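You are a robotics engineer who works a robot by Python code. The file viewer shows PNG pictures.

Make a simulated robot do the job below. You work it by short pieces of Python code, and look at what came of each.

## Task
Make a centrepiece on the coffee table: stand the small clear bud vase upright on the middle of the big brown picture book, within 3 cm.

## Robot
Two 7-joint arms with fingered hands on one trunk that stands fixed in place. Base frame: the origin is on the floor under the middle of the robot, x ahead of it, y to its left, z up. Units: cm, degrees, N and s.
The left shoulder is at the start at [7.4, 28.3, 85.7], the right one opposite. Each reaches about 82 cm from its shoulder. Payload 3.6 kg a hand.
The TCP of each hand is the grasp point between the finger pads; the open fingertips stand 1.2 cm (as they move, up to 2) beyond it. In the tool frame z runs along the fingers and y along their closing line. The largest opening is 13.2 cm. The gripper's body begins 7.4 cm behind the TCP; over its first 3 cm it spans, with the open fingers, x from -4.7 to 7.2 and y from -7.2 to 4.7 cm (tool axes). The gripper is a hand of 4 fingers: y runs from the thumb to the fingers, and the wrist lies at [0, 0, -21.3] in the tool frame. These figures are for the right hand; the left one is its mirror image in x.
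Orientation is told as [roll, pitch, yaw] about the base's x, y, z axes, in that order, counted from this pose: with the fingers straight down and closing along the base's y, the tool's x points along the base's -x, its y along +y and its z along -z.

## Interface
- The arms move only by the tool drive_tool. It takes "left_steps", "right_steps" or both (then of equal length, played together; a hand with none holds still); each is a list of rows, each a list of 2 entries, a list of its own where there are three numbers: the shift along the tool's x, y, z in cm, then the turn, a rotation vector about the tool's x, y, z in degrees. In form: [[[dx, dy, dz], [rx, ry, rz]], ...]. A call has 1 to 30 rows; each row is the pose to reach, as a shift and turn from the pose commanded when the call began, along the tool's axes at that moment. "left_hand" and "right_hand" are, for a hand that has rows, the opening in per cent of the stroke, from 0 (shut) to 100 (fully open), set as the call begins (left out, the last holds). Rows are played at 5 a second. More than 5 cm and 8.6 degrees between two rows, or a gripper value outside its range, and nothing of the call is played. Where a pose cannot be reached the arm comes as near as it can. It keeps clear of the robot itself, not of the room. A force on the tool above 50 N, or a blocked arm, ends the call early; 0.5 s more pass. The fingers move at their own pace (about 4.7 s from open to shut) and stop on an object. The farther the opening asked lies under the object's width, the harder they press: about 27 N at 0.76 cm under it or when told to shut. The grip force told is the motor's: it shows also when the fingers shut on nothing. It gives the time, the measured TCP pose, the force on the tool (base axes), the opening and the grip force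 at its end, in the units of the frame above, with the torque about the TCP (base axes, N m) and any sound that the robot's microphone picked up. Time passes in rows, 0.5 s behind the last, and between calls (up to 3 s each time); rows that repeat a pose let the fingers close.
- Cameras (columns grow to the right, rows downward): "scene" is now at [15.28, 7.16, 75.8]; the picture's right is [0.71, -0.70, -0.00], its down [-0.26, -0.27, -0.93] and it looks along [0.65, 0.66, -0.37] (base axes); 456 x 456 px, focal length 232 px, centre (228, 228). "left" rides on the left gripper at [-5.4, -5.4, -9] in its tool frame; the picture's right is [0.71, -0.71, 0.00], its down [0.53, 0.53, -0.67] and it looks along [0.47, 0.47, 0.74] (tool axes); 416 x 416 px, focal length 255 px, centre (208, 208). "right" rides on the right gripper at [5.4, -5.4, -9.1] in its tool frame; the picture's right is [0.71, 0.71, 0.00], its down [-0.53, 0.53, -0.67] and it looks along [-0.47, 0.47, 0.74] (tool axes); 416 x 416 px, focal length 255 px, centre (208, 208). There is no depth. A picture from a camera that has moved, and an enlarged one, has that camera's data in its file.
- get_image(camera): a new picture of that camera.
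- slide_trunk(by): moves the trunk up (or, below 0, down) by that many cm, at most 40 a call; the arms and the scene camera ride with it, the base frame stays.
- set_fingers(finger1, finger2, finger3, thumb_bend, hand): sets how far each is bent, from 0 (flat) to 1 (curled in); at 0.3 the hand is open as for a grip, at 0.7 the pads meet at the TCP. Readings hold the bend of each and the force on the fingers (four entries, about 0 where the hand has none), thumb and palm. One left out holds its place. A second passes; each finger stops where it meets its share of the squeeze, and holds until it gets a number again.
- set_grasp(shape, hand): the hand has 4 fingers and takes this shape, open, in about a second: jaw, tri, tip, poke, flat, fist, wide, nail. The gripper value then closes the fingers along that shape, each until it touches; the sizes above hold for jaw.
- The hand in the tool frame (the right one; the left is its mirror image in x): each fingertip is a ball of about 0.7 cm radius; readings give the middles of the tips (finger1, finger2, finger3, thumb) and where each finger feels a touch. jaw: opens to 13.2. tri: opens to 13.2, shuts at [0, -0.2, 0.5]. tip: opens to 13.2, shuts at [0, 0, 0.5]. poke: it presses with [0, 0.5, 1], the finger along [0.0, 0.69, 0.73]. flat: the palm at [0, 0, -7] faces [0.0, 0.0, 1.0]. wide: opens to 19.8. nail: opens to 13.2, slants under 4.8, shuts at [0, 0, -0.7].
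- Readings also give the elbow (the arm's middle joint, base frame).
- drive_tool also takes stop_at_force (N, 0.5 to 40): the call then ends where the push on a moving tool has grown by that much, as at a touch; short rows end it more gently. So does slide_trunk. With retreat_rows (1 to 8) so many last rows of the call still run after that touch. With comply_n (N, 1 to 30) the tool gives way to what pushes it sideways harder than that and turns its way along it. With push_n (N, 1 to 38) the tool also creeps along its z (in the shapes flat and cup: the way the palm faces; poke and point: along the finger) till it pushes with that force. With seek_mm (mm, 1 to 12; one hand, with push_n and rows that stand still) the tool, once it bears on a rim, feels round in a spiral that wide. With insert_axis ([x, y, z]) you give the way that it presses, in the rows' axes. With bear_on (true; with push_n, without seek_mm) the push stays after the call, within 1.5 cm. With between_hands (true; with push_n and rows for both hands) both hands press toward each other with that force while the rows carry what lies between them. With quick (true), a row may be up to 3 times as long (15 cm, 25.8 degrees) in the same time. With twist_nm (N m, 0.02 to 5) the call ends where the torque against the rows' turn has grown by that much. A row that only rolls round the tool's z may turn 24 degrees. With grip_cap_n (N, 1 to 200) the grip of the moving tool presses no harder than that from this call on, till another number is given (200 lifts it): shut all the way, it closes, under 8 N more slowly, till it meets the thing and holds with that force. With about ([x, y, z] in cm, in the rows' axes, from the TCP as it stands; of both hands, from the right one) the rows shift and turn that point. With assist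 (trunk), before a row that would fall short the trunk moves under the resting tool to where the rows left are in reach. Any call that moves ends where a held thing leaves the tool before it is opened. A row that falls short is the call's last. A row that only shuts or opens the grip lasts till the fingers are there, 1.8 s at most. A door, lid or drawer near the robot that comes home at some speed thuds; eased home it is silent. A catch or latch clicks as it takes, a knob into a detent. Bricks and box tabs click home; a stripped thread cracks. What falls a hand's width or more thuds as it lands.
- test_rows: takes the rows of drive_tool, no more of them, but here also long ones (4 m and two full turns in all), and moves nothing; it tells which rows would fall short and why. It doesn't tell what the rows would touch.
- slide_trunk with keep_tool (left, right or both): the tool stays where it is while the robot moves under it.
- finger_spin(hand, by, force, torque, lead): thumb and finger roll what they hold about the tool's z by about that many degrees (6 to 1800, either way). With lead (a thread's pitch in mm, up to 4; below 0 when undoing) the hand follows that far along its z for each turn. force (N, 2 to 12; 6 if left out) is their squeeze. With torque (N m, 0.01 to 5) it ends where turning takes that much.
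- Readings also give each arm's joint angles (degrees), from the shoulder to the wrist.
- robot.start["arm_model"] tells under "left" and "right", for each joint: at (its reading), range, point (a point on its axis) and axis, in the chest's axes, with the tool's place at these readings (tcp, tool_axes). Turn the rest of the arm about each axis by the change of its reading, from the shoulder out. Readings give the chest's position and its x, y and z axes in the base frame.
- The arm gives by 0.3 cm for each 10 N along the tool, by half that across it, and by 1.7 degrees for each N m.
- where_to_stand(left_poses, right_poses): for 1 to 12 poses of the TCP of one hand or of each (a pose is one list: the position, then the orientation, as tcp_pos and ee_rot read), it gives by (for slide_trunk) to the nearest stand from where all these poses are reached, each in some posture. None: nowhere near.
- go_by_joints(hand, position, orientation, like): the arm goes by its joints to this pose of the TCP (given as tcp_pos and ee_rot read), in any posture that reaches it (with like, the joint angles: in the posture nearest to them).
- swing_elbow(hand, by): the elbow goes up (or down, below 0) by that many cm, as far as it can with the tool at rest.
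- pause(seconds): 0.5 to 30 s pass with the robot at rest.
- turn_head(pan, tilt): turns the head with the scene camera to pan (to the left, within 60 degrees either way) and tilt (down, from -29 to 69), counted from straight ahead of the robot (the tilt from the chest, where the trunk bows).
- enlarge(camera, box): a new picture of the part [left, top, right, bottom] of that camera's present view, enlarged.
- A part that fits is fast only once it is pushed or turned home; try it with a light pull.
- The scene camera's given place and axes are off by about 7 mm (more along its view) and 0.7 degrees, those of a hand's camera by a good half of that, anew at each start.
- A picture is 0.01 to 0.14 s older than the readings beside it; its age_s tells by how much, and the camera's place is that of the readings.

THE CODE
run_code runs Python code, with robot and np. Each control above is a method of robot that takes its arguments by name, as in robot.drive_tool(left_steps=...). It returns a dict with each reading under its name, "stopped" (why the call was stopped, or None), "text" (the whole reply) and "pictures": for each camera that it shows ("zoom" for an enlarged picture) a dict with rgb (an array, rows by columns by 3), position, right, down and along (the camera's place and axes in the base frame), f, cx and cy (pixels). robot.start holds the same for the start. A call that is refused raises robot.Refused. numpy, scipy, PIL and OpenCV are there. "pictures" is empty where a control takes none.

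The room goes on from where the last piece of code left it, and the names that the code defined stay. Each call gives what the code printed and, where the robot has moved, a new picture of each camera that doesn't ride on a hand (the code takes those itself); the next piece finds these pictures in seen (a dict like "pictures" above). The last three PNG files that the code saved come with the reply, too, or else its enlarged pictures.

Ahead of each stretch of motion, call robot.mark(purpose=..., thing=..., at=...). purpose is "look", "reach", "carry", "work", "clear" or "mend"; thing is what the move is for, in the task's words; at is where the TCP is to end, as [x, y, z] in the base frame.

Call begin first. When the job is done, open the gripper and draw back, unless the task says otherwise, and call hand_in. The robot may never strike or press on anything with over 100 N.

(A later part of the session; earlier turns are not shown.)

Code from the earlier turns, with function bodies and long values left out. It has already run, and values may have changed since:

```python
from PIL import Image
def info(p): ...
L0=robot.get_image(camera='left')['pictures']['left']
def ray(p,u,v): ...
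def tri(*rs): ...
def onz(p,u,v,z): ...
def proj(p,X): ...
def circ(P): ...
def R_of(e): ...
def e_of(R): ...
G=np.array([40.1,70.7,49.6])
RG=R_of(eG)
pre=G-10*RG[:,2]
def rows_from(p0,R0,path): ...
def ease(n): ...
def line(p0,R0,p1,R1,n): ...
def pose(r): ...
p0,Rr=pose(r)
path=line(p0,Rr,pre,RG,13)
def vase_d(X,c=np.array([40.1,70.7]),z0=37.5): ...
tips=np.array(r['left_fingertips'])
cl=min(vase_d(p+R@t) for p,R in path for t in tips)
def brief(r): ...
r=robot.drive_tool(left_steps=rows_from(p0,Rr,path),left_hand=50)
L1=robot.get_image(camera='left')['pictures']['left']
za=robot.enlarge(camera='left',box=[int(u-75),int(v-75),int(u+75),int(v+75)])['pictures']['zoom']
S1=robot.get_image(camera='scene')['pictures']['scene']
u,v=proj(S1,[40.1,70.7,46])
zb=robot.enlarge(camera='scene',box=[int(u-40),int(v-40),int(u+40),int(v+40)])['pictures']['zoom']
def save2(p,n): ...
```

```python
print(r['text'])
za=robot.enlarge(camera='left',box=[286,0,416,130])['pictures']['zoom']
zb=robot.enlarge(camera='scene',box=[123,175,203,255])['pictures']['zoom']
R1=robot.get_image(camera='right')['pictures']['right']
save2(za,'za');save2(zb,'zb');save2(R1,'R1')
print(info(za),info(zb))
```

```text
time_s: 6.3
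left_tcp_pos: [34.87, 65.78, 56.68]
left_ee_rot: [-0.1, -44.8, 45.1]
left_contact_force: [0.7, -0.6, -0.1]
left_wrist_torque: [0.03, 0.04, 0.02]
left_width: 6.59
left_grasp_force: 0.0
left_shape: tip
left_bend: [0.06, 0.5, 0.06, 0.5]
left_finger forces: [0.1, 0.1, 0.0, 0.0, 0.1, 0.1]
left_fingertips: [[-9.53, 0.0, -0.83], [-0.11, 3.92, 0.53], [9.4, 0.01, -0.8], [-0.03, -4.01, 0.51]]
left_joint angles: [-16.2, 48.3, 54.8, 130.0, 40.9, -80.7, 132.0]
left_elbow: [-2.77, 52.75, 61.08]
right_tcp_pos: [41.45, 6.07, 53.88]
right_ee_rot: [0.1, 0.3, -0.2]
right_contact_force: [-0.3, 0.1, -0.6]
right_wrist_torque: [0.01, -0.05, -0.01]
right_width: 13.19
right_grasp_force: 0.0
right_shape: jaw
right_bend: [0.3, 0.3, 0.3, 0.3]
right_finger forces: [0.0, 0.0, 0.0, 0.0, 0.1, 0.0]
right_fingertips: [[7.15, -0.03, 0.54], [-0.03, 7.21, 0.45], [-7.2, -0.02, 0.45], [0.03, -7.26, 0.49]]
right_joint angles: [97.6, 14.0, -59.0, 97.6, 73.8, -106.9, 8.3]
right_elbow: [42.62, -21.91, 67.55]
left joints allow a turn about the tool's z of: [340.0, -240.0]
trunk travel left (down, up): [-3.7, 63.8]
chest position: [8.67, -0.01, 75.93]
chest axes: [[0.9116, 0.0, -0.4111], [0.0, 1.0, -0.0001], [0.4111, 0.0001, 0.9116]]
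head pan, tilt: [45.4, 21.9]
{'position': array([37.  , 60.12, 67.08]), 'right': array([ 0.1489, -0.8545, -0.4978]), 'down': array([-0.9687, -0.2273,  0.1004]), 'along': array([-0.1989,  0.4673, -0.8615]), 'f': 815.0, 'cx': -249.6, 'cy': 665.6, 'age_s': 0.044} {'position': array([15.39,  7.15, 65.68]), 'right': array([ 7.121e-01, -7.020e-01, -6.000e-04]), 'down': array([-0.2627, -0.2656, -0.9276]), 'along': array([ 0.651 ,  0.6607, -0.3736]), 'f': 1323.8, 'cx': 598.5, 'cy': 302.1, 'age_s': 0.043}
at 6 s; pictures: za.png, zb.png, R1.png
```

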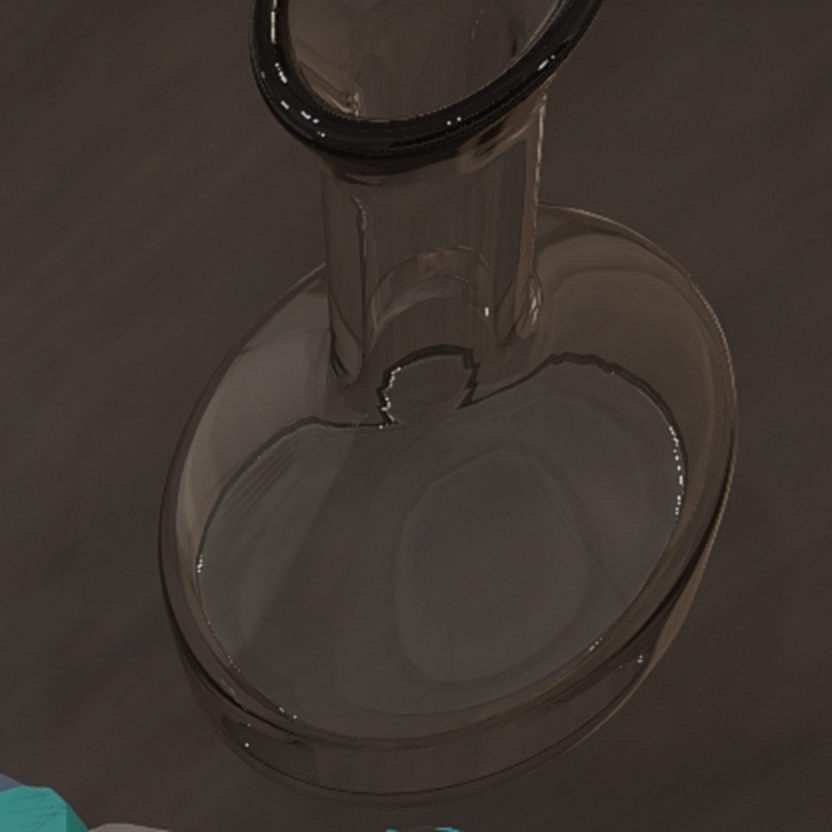

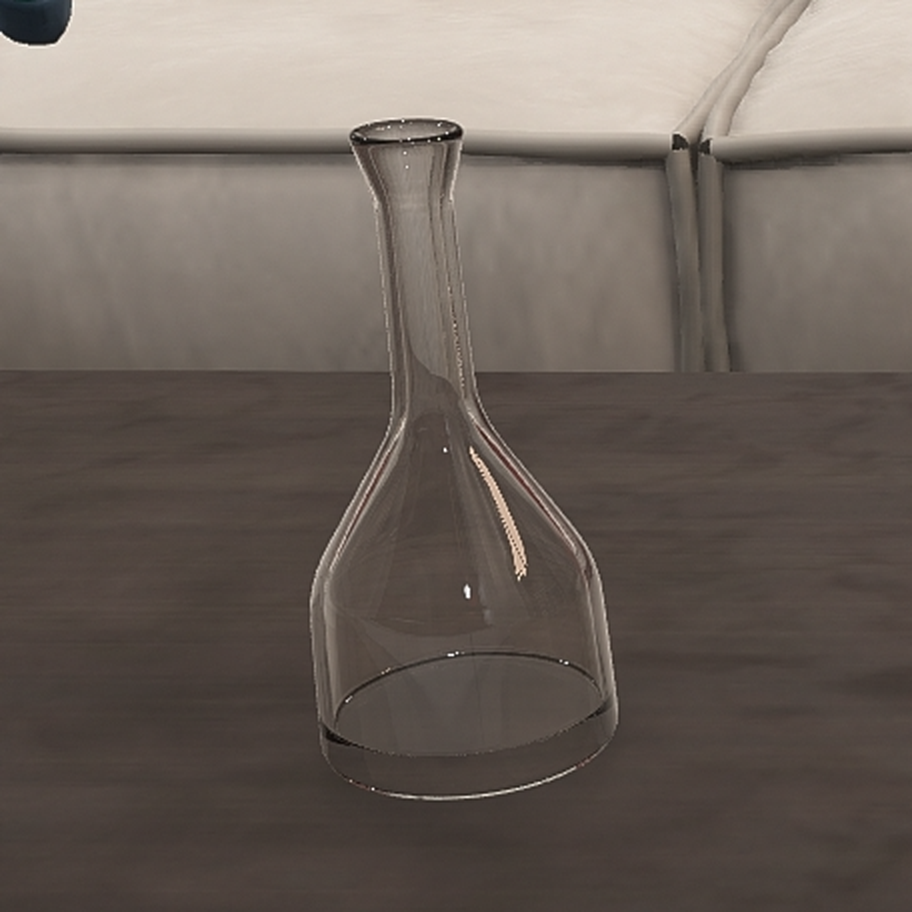

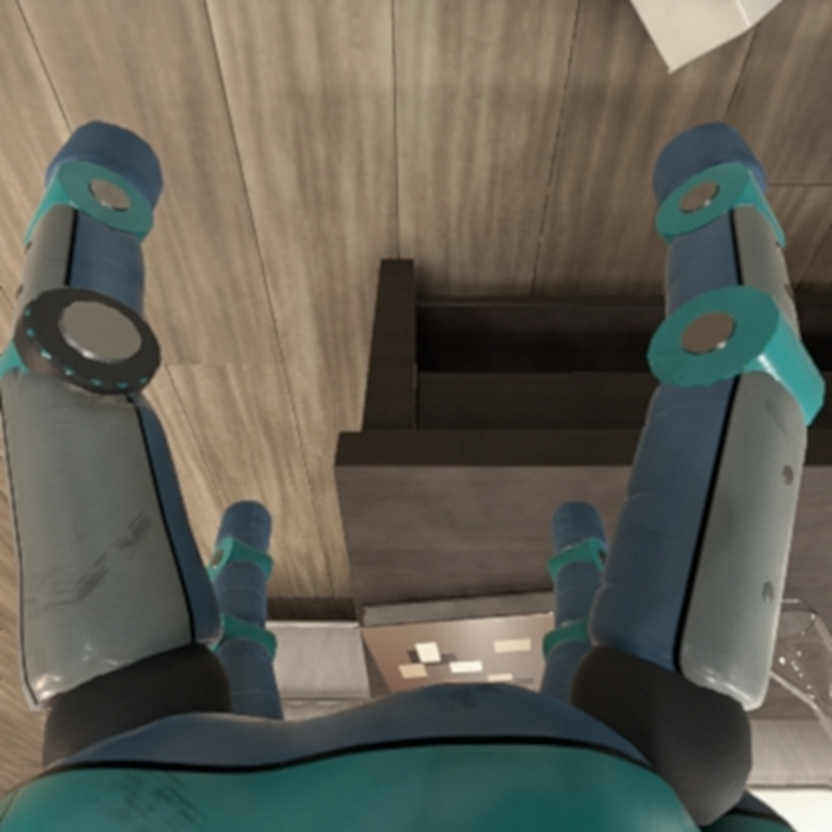

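```python
rim=[(268,0),(266,40),(280,85),(315,125),(370,142),(430,134),(490,106),(545,60),(582,0)]
bot=[(200,570),(215,500),(260,445),(305,421),(575,358),(630,378),(672,425),(682,490),(655,570),(597,645),(510,705),(400,735),(290,713),(225,650)]
bot2=[(200,570),(215,500),(682,490),(655,570),(597,645),(510,705),(400,735),(290,713),(225,650)]
for z in (52,52.5,53,53.5):
    print(z,circ(np.array([onz(za,u/2,v/2,z) for u,v in rim])),onz(zb,407/2,131/2,z).round(2))
for z in (38,38.5,39):
    print(z,circ(np.array([onz(za,u/2,v/2,z) for u,v in bot2])),circ(np.array([onz(zb,u/2,v/2,z) for u,v in [(335,725),(352,695),(400,668),(455,655),(510,653),(565,663),(598,685),(590,718),(530,744),(450,755),(380,751)]])))
# neck edges in the hand camera: bearing of the axis
for a,b in [((323,190),(543,130)),((328,320),(537,250))]:
    da=ray(za,a[0]/2,a[1]/2)[1];db=ray(za,b[0]/2,b[1]/2)[1];print(np.degrees(np.arctan2(da[1],da[0])),np.degrees(np.arctan2(db[1],db[0])))
for a,b in [((375,215),(456,210)),((391,385),(475,378))]:
    da=ray(zb,a[0]/2,a[1]/2)[1];db=ray(zb,b[0]/2,b[1]/2)[1];print(np.degrees(np.arctan2(da[1],da[0])),np.degrees(np.arctan2(db[1],db[0])))
p1,R1m=pose(r)
for t in r['left_fingertips']: print(t,(proj(L1,p1+R1m@np.array(t))*2).round(),proj(S1,p1+R1m@np.array(t)).round(1))
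zc=robot.enlarge(camera='scene',box=[123,175,203,255])['pictures']['zoom']
print('change',np.abs(zc['rgb'].astype(float)-zb['rgb']).mean())
zd=robot.enlarge(camera='scene',box=[205,170,325,290])['pictures']['zoom'];save2(zd,'zd');save2(zc,'zc')
```

```text
52 (array([45.49, 62.2 ]), np.float64(1.12)) [47.38 67.61 52.  ]
52.5 (array([45.21, 62.13]), np.float64(1.08)) [46.21 65.4  52.5 ]
53 (array([44.92, 62.06]), np.float64(1.05)) [45.04 63.19 53.  ]
53.5 (array([44.64, 61.99]), np.float64(1.01)) [43.87 60.98 53.5 ]
38 (array([45.98, 62.43]), np.float64(3.11)) (array([45.64, 64.39]), np.float64(3.27))
38.5 (array([45.83, 62.39]), np.float64(3.06)) (array([45.09, 63.36]), np.float64(3.22))
39 (array([45.67, 62.35]), np.float64(3.0)) (array([44.55, 62.32]), np.float64(3.16))
19.415859789183422 8.248011975195725
20.087487631743517 7.917154244395883
62.953254188789835 61.306160716294144
63.03908035468472 61.284851728459586
[-9.53, 0.0, -0.83] [-78.  66.] [118.5 141.9]
[-0.11, 3.92, 0.53] [315. 465.] [ 97.1 176.7]
[9.4, 0.01, -0.8] [629. 584.] [101.9 209.4]
[-0.03, -4.01, 0.51] [554. 284.] [130.2 176.9]
change 0.7990551579973325
at 6 s; pictures: zd.png, zc.png
```

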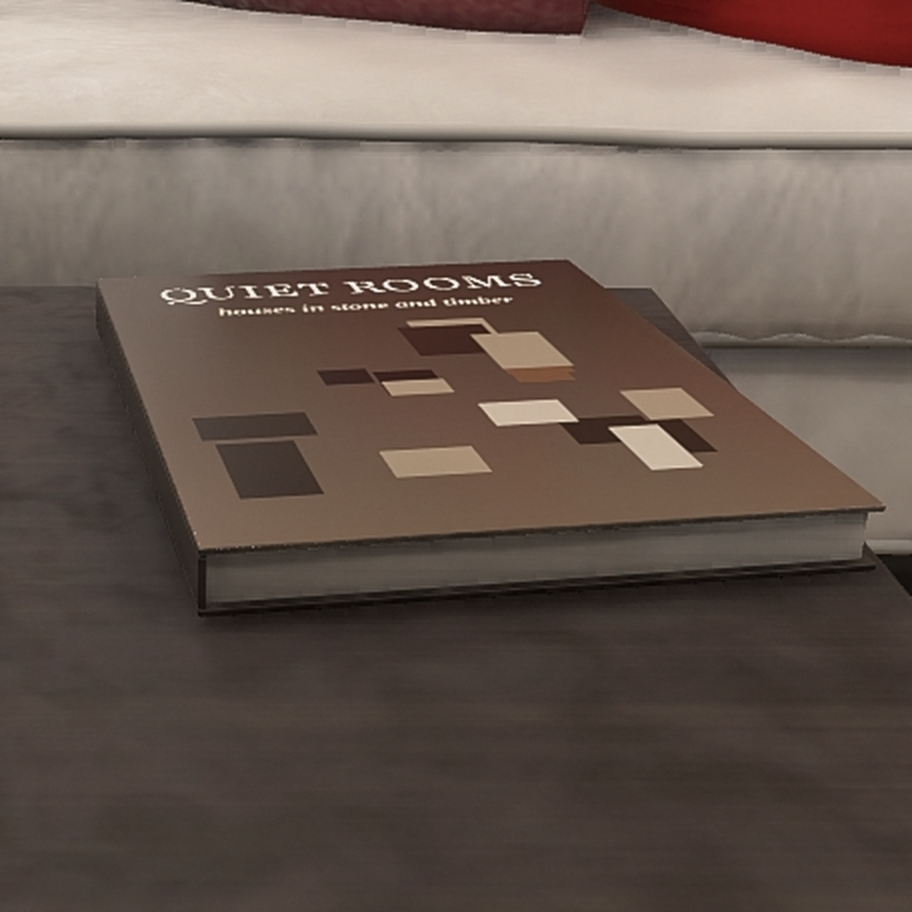

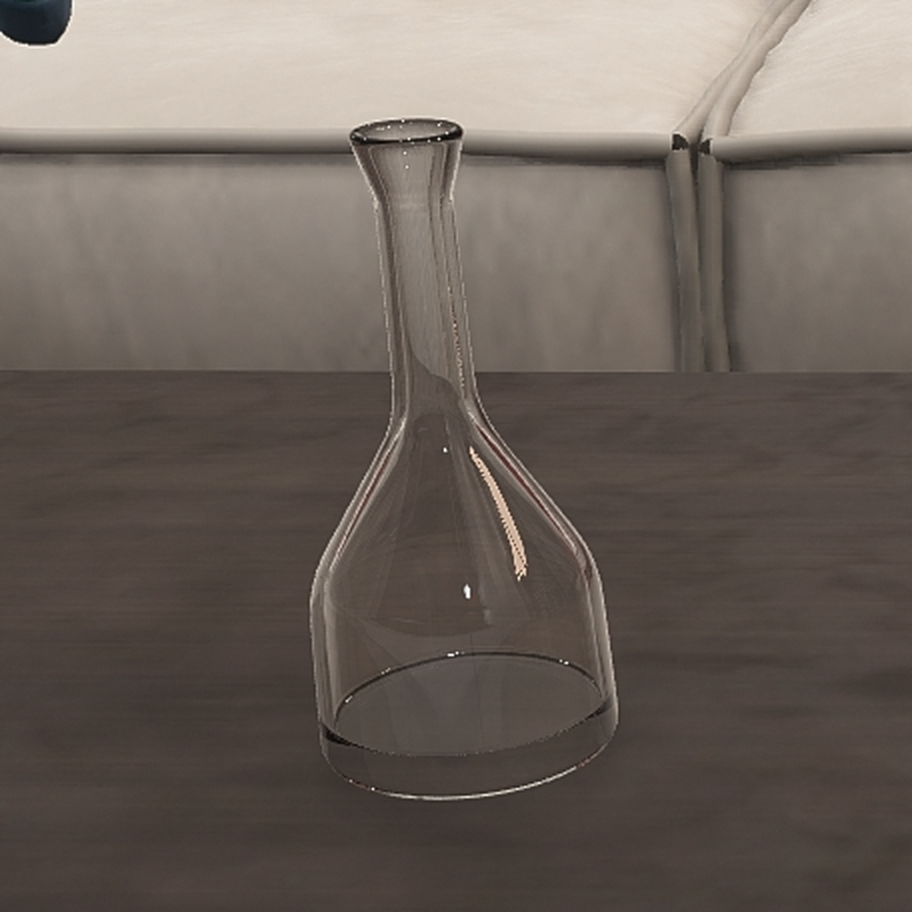

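```python
C=np.array([onz(zd,u/2,v/2,39.6) for u,v in [(97,279),(567,260),(886,507),(199,549)]]);print(C.round(1),C.mean(0))
ze=robot.enlarge(camera='scene',box=[70,130,160,220])['pictures']['zoom']
V=np.array([45.5,62.2]);G=np.array([V[0],V[1],49.6]);RG=R_of([0,-45,20])
pre2=G-6*RG[:,2]
pc,Rc=pose(r)
path=line(pc,Rc,pre2,RG,9)
tips=np.array(r['left_fingertips'])
cl=min(vase_d(p+R@t,V) for p,R in path for t in tips);print(cl)
t=robot.test_rows(left_steps=rows_from(pc,Rc,path+[(G,RG),(G+[0,0,6],RG),([73.2,50.7,56],RG),([73.2,50.7,51],RG)]))['text'];print(t)
assert cl>2.5 and 'every row' in t
robot.mark(purpose='reach',thing='small clear bud vase',at=[float(x) for x in G])
r1=r
r=robot.drive_tool(left_steps=rows_from(pc,Rc,path));brief(r)
L2=robot.get_image(camera='left')['pictures']['left'];save2(L2,'L2')
zf=robot.enlarge(camera='scene',box=[105,150,205,250])['pictures']['zoom'];save2(zf,'zf')
zg=robot.enlarge(camera='left',box=[130,70,320,260])['pictures']['zoom'];save2(zg,'zg')
```

```text
[[73.6 71.9 39.6]
 [93.6 56.9 39.6]
 [74.6 30.6 39.6]
 [54.4 45.6 39.6]] [74.06765517 51.25642881 39.6       ]
4.043081247241806
every row is in reach
left fingertips at the last pose, as now bent (base frame): [[79.1, 52.8, 58.6], [72.3, 54.5, 50.9], [66.6, 48.2, 45.2], [75.0, 47.0, 50.9]]
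stopped: None {'time_s': 8.4, 'left_tcp_pos': [41.55, 60.74, 53.99], 'left_ee_rot': [0.2, -45.1, 19.9], 'left_contact_force': [-0.3, -0.5, -0.4], 'left_wrist_torque': [0.0, -0.03, 0.03], 'left_width': 6.6, 'left_grasp_force': 0.0, 'left_shape': 'tip', 'left_bend': [0.06, 0.5, 0.06, 0.5], 'left_finger forces': [0.0, 0.0, 0.1, 0.0, 0.1, 0.0], 'left_fingertips': [[-9.53, 0.0, -0.83], [-0.11, 3.92, 0.53], [9.4, 0.01, -0.8], [-0.03, -4.01, 0.51]], 'left_joint angles': [-13.6, 52.2, 46.0, 125.1, 50.8, -65.9, 113.8], 'left_elbow': [-0.92, 54.03, 61.48], "left joints allow a turn about the tool's z of": [330.0, -130.0], 'chest position': [8.68, -0.01, 75.88]}
at 8 s; pictures: scene, L2.png, zf.png, zg.png
```

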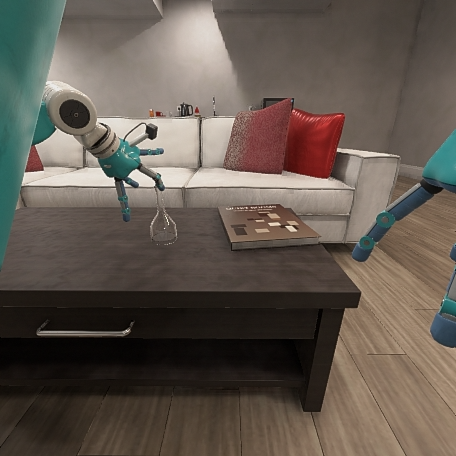

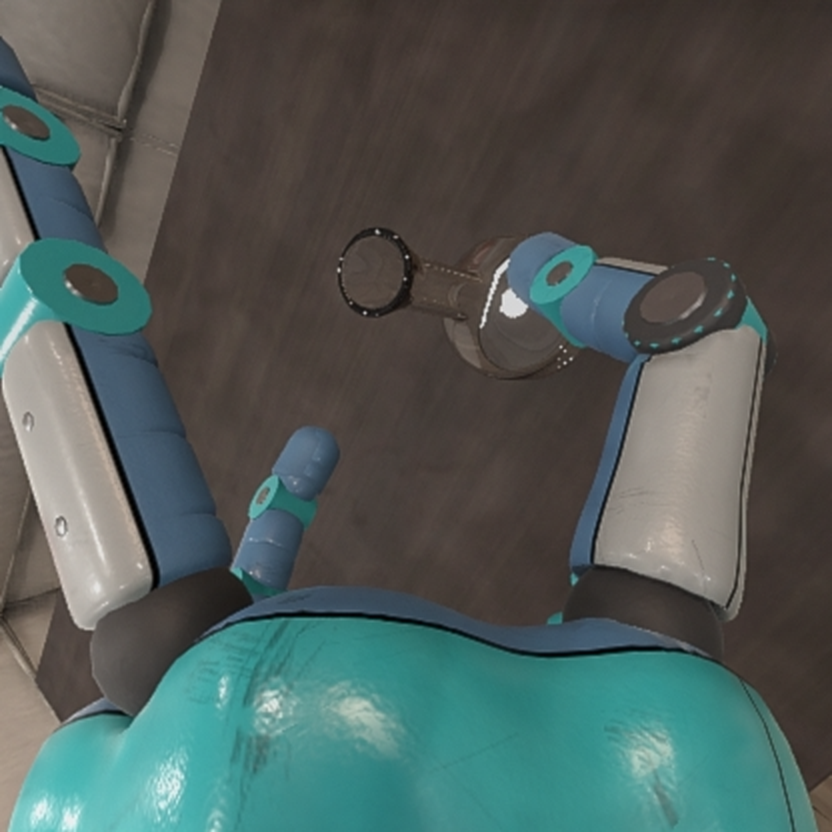

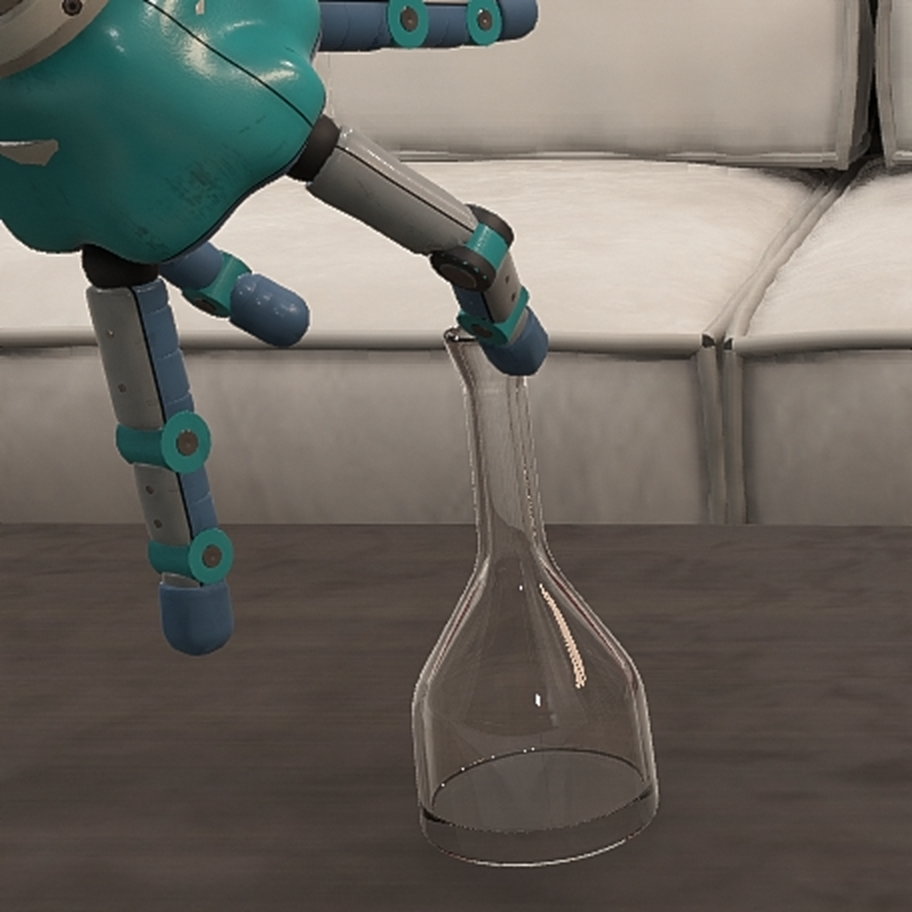

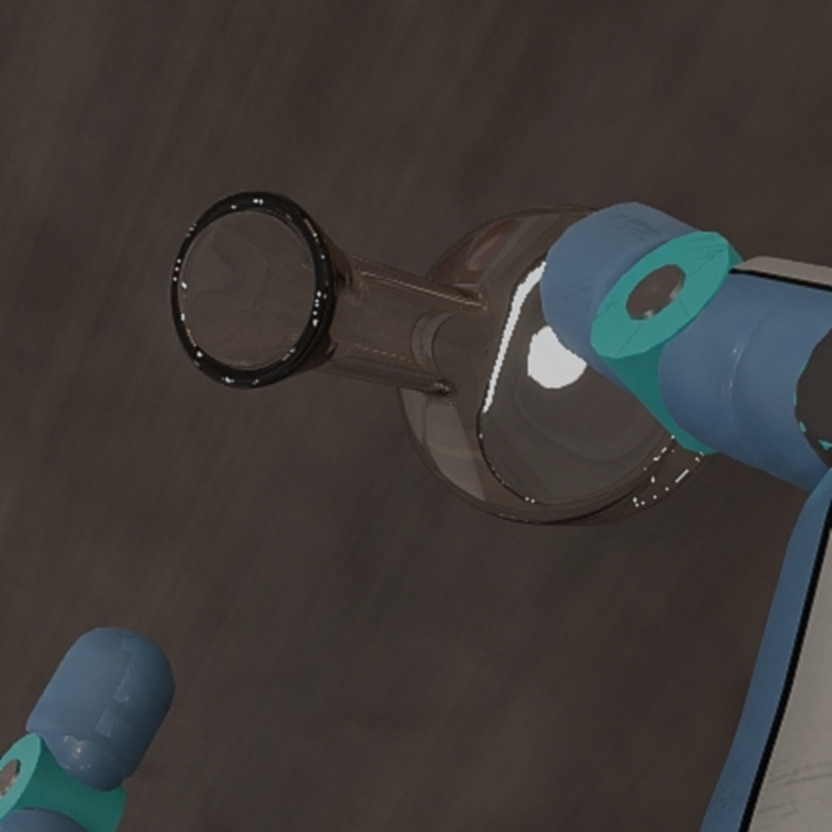

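```python
rim2=[(176,290),(190,235),(222,206),(258,200),(298,220),(322,275),(316,325),(285,366),(240,381),(198,356)]
for z in (51.5,52,52.5,53):
    print(z,circ(np.array([onz(za,u/2,v/2,z) for u,v in rim])),circ(np.array([onz(zg,u/2,v/2,z) for u,v in rim2])))
for a,b in [((360,257),(335,372)),((425,277),(400,385))]:
    da=ray(zg,a[0]/2,a[1]/2)[1];db=ray(zg,b[0]/2,b[1]/2)[1];print(np.degrees(np.arctan2(da[1],da[0])),np.degrees(np.arctan2(db[1],db[0])))
print(zg['position'])
from PIL import ImageDraw
p2,R2=pose(r)
def overlay(p,Xs,n,rad=0.7):
    im=Image.fromarray(p['rgb']).resize((p['rgb'].shape[1]*2,p['rgb'].shape[0]*2),Image.LANCZOS);d=ImageDraw.Draw(im)
    for X in Xs:
        w=X-p['position'];w/=np.linalg.norm(w);a=np.cross(w,[0.1,0.2,1]);a/=np.linalg.norm(a);b=np.cross(w,a)
        q=proj(p,np.array([X+rad*(a*np.cos(t)+b*np.sin(t)) for t in np.linspace(0,6.284,30)]))*2
        d.line([tuple(x) for x in q],fill='yellow');print(n,(proj(p,X)*2).round())
    im.save(n+'.png')
T=[p2+R2@np.array(t) for t in r['left_fingertips']]
overlay(zf,T,'o1');overlay(zg,T,'o2')
ps,Rs=pose(robot.start)
overlay(L0,[ps+Rs@np.array(t) for t in robot.start['left_fingertips']],'o3')
```

```text
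51.5 (array([45.77, 62.26]), np.float64(1.16)) (array([46.  , 62.65]), np.float64(1.21))
52 (array([45.49, 62.2 ]), np.float64(1.12)) (array([45.81, 62.34]), np.float64(1.16))
52.5 (array([45.21, 62.13]), np.float64(1.08)) (array([45.63, 62.03]), np.float64(1.11))
53 (array([44.92, 62.06]), np.float64(1.05)) (array([45.44, 61.71]), np.float64(1.07))
53.63725809255333 64.64905030541016
53.40565880761266 64.93712944830985
[41.24 54.68 64.26]
o1 [537.  25.]
o1 [318. 322.]
o1 [240. 623.]
o1 [543. 351.]
o2 [-752. -139.]
o2 [120. 729.]
o2 [815. 988.]
o2 [649. 332.]
o3 [118. 144.]
o3 [249. 509.]
o3 [582. 508.]
o3 [708. 144.]
at 8 s; pictures: o1.png, o2.png, o3.png
```

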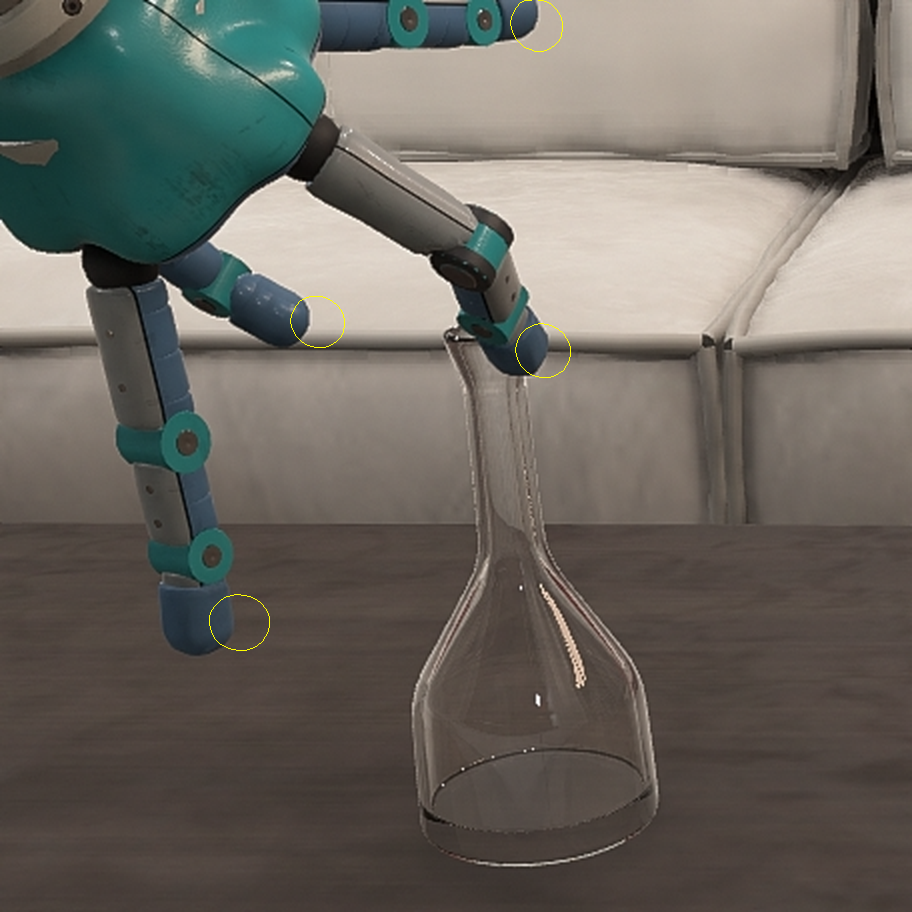

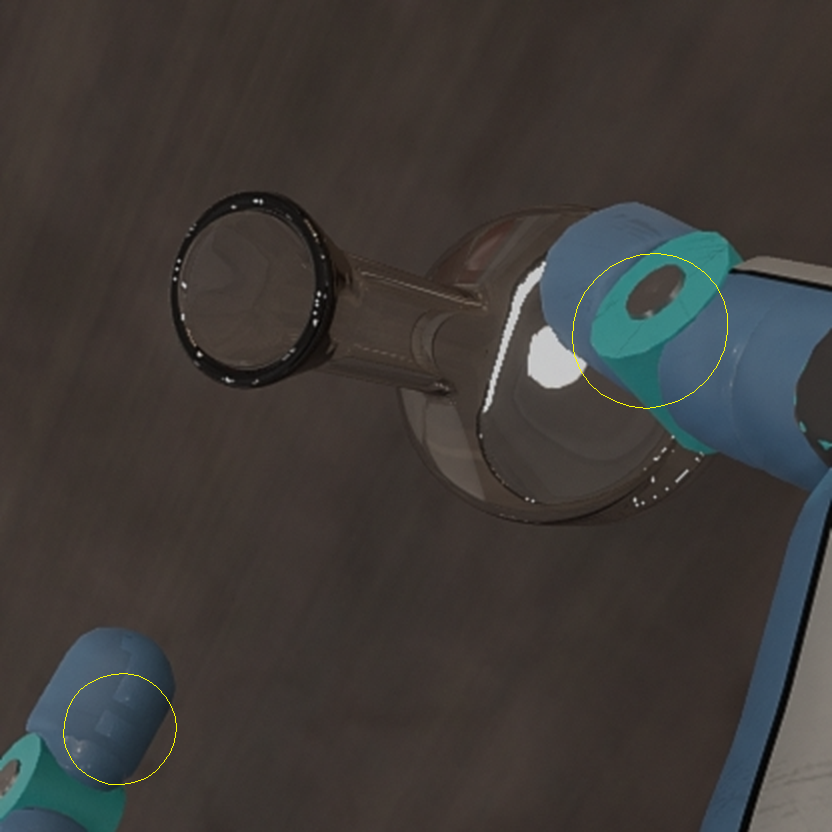

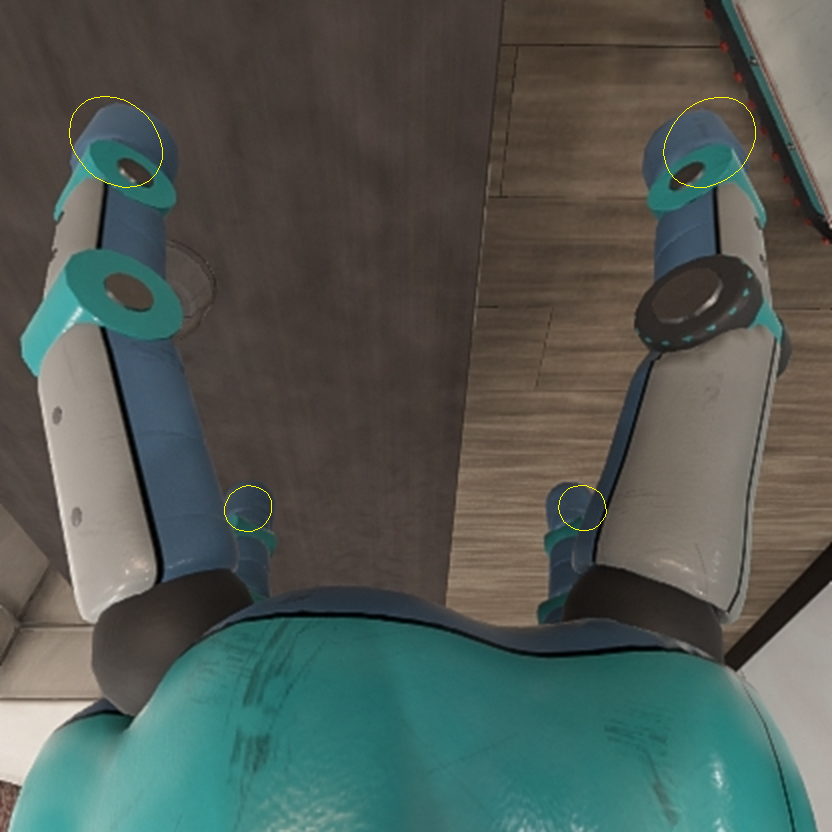

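```python
V=np.array([45.7,62.05]);K=np.array([*V,49.7]);G=K-0.6*RG[:,2]
robot.mark(purpose='reach',thing='small clear bud vase',at=[float(x) for x in G])
pc,Rc=pose(r)
r=robot.drive_tool(left_steps=rows_from(pc,Rc,line(pc,Rc,G,RG,7)),left_hand=30);brief(r);print(G)
zh=robot.enlarge(camera='scene',box=[115,155,215,255])['pictures']['zoom']
zi=robot.enlarge(camera='left',box=[120,110,310,300])['pictures']['zoom']
p3,R3=pose(r)
T=[p3+R3@np.array(t) for t in r['left_fingertips']]
overlay(zh,[],'o1');overlay(zi,T+[p3+R3@np.array([0,0,.6])],'o2')
```

```text
stopped: None {'time_s': 10.3, 'left_tcp_pos': [45.47, 61.82, 50.0], 'left_ee_rot': [0.2, -45.1, 19.9], 'left_contact_force': [-0.2, -0.3, -0.1], 'left_wrist_torque': [0.05, 0.02, 0.0], 'left_width': 3.97, 'left_grasp_force': 0.1, 'left_shape': 'tip', 'left_bend': [0.09, 0.58, 0.07, 0.58], 'left_finger forces': [0.0, 0.0, 0.1, 0.0, 0.0, 0.0], 'left_fingertips': [[-9.21, 0.06, -0.47], [-0.06, 2.62, 0.47], [9.4, -0.05, -0.61], [-0.03, -2.72, 0.46]], 'left_joint angles': [-5.9, 53.1, 36.6, 116.2, 45.8, -61.6, 112.7], 'left_elbow': [2.96, 54.31, 59.33], "left joints allow a turn about the tool's z of": [350.0, -230.0], 'chest position': [8.69, -0.02, 75.88]}
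[45.30132219 61.90489314 50.12426407]
o2 [-573. -277.]
o2 [244. 495.]
o2 [861. 783.]
o2 [591. 231.]
o2 [399. 373.]
at 10 s; pictures: scene, o1.png, o2.png
```

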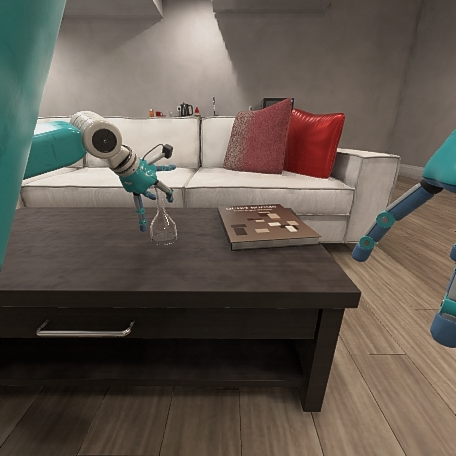

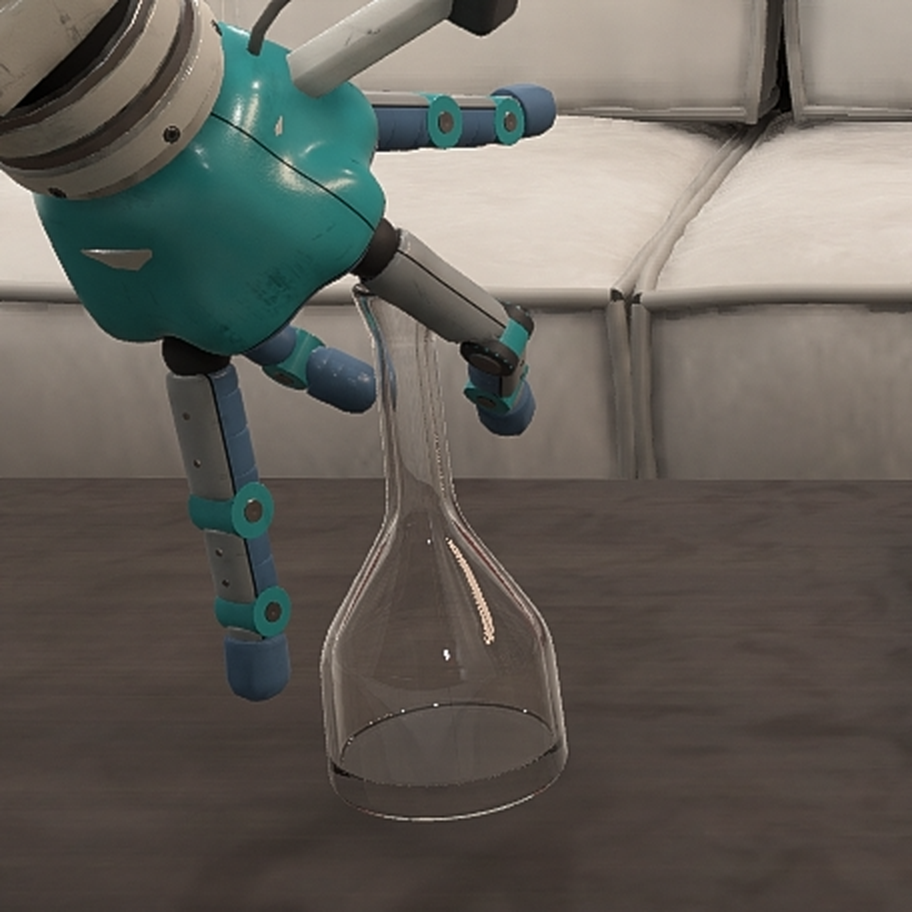

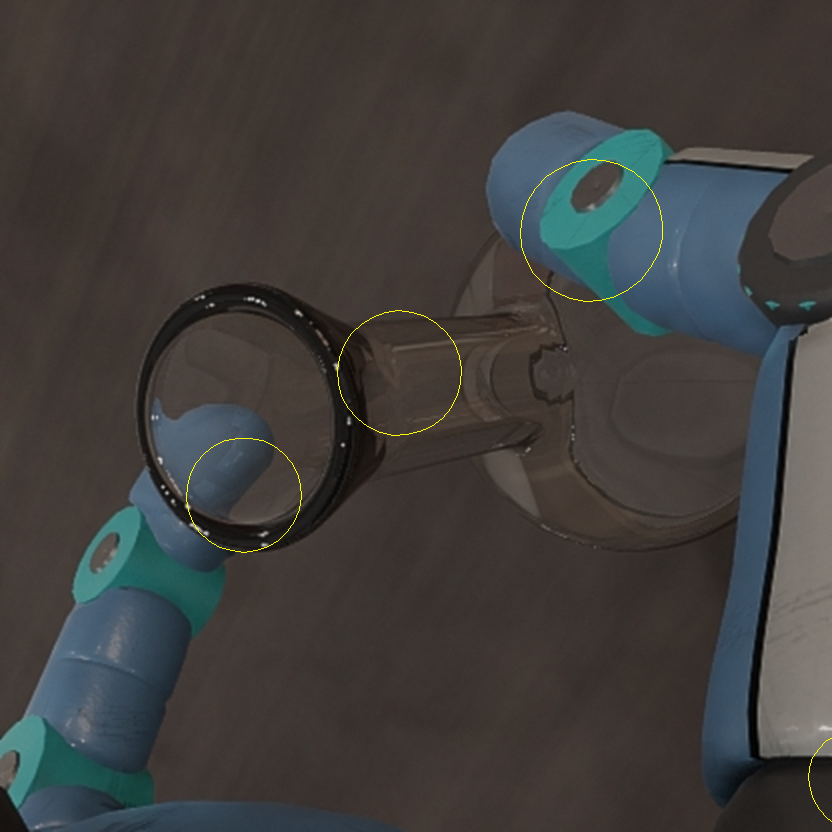

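```python
pc,Rc=pose(r)
G2=pc+np.array([-0.42,-0.13,0])
path=line(pc,Rc,G2,Rc,2);path+=[path[-1]]*5
r=robot.drive_tool(left_steps=rows_from(pc,Rc,path),left_hand=0,grip_cap_n=10);brief(r)
zh=robot.enlarge(camera='scene',box=[115,155,215,255])['pictures']['zoom']
zi=robot.enlarge(camera='left',box=[120,110,310,300])['pictures']['zoom']
overlay(zh,[],'o1');overlay(zi,[],'o2')
```

```text
stopped: None {'time_s': 12.2, 'left_tcp_pos': [45.15, 61.8, 50.14], 'left_ee_rot': [0.2, -45.1, 19.9], 'left_contact_force': [1.1, 0.6, 0.4], 'left_mean force': [0.24, -0.25, 0.19], 'left_wrist_torque': [-0.04, 0.01, 0.02], 'left_width': 1.01, 'left_grasp_force': 0.1, 'left_shape': 'tip', 'left_bend': [0.14, 0.72, 0.16, 0.68], 'left_finger forces': [0.1, 0.0, 0.1, 0.0, 0.0, 0.1], 'left_fingertips': [[-8.73, 0.02, -0.33], [-0.03, 0.53, 0.12], [8.72, 0.0, -0.19], [0.0, -0.57, 0.33]], 'left_joint angles': [-6.8, 52.7, 37.3, 117.0, 46.0, -61.7, 112.6], 'left_elbow': [2.46, 54.0, 59.64], "left joints allow a turn about the tool's z of": [350.0, -260.0], 'chest position': [8.69, -0.02, 75.88]}
at 12 s; pictures: scene, o1.png, o2.png
```

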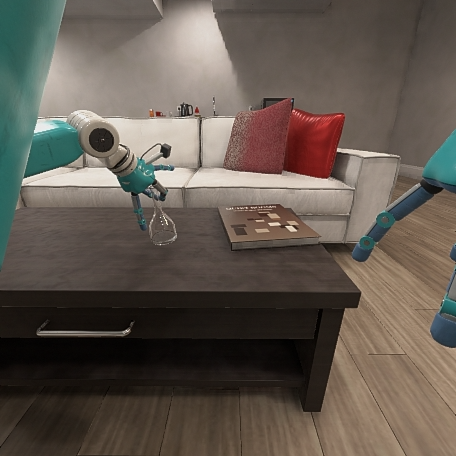

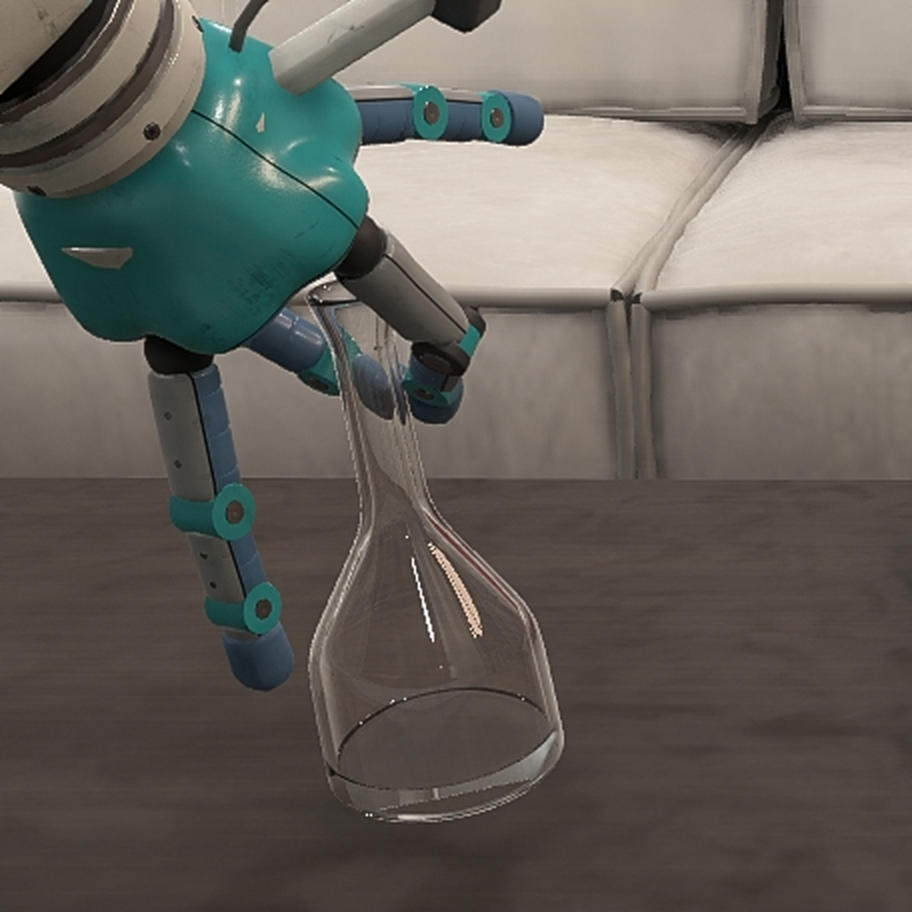

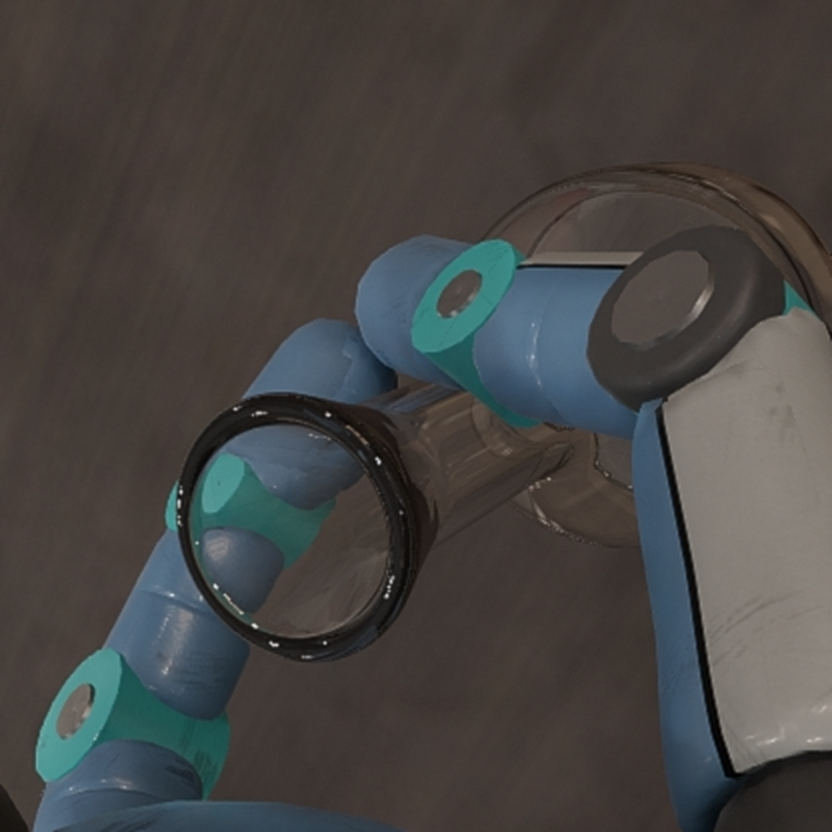

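```python
g=robot.get_image(camera='left');print(g['text'])
zj=robot.enlarge(camera='scene',box=[135,178,175,218])['pictures']['zoom'];save2(zj,'zj')
zk=robot.enlarge(camera='left',box=[150,150,270,270])['pictures']['zoom'];save2(zk,'zk')
p4,R4=pose(r)
rim4=[(187,505),(205,450),(250,410),(300,405),(350,428),(390,480),(403,540),(388,600),(345,643),(295,649),(240,620),(200,565)]
for z in (52,52.3,52.6,53): print(z,circ(np.array([onz(zi,u/2,v/2,z) for u,v in rim4])))
# earlier view, before closing
cam3=dict(zi);cam3['position']=zi['position']+(p3-p4)
rim3=[(143,410),(160,345),(200,302),(250,294),(300,315),(337,368),(345,430),(325,495),(275,535),(215,533),(165,485)]
for z in (51.7,52,52.3,52.6): print(z,circ(np.array([onz(cam3,u/2,v/2,z) for u,v in rim3])))
print(info(zi))
```

```text
taken
52 (array([43.98, 62.14]), np.float64(1.2))
52.3 (array([44.  , 61.91]), np.float64(1.15))
52.6 (array([44.02, 61.69]), np.float64(1.11))
53 (array([44.04, 61.39]), np.float64(1.06))
51.7 (array([45.44, 62.57]), np.float64(1.22))
52 (array([45.42, 62.34]), np.float64(1.18))
52.3 (array([45.39, 62.11]), np.float64(1.13))
52.6 (array([45.37, 61.87]), np.float64(1.09))
{'position': array([44.47, 55.82, 60.48]), 'right': array([-0.2268, -0.8345, -0.5022]), 'down': array([-0.9737,  0.2046,  0.0998]), 'along': array([ 0.0194,  0.5117, -0.8589]), 'f': 557.6, 'cx': 192.7, 'cy': 214.6, 'age_s': 0.027}
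at 12 s; pictures: zj.png, zk.png
```

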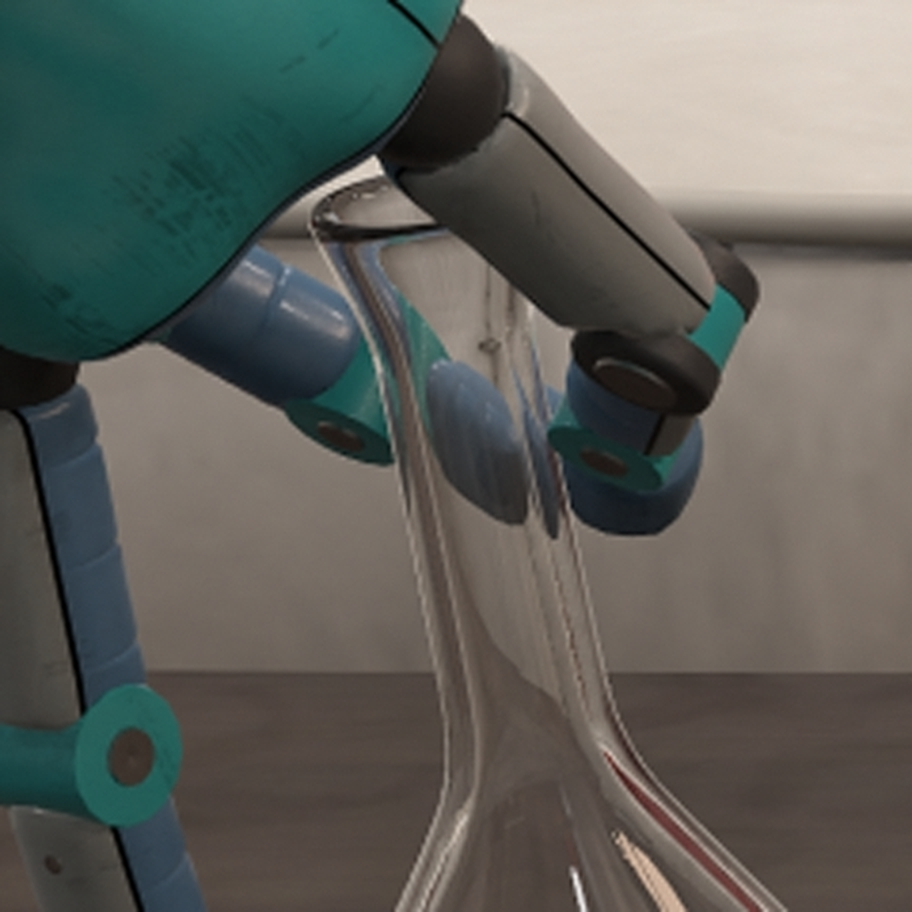

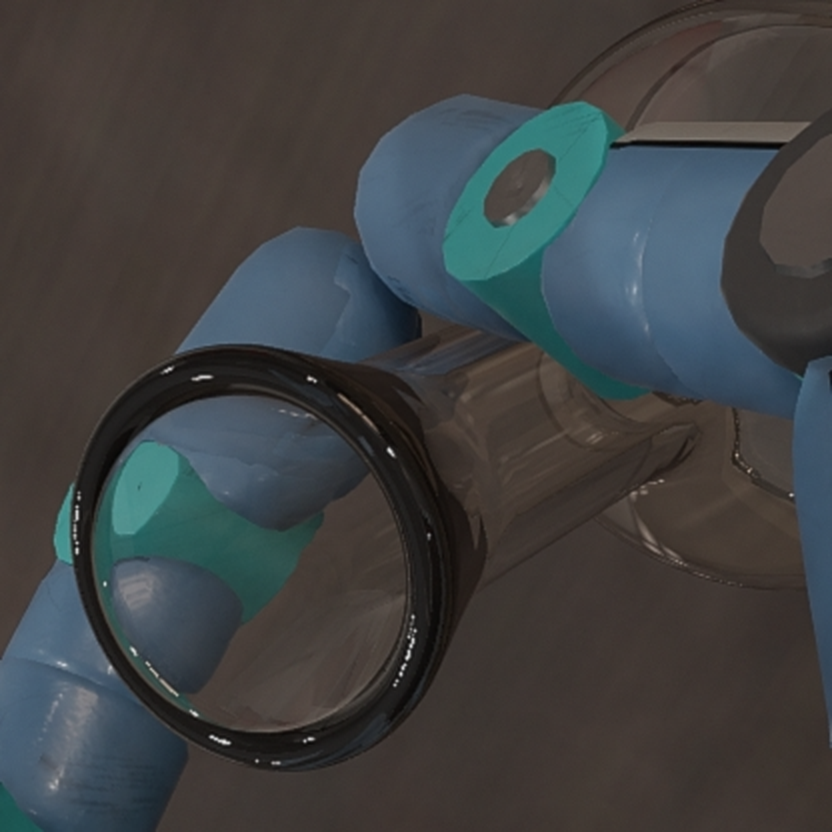

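```python
pc,Rc=pose(r)
a=np.array([np.cos(np.radians(20)),np.sin(np.radians(20)),0])
G3=pc-0.7*a
robot.mark(purpose='mend',thing='small clear bud vase',at=[float(x) for x in G3])
path=[(pc,Rc)]*5+line(pc,Rc,G3,Rc,2)
r=robot.drive_tool(left_steps=rows_from(pc,Rc,path),left_hand=25);brief(r)
def look():
    zh=robot.enlarge(camera='scene',box=[115,155,215,255])['pictures']['zoom']
    zi=robot.enlarge(camera='left',box=[120,110,310,300])['pictures']['zoom']
    save2(zh,'o1');save2(zi,'o2');return zh,zi
zh5,zi5=look();print(zi5['position'])
```

```text
stopped: None {'time_s': 14.5, 'left_tcp_pos': [44.26, 61.42, 50.13], 'left_ee_rot': [0.2, -45.1, 19.9], 'left_contact_force': [-0.4, -0.3, 0.0], 'left_wrist_torque': [-0.04, -0.04, 0.0], 'left_width': 3.35, 'left_grasp_force': 0.1, 'left_shape': 'tip', 'left_bend': [0.06, 0.6, 0.06, 0.6], 'left_finger forces': [0.0, 0.0, 0.0, 0.0, 0.1, 0.1], 'left_fingertips': [[-9.64, 0.04, -1.04], [0.01, 2.28, 0.53], [9.59, 0.0, -0.86], [0.02, -2.2, 0.51]], 'left_joint angles': [-7.9, 51.9, 38.0, 118.2, 46.1, -61.8, 112.6], 'left_elbow': [2.22, 53.95, 59.66], "left joints allow a turn about the tool's z of": [350.0, -260.0], 'chest position': [8.68, -0.02, 75.89]}
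[43.92 55.53 60.54]
at 15 s; pictures: scene, o1.png, o2.png
```

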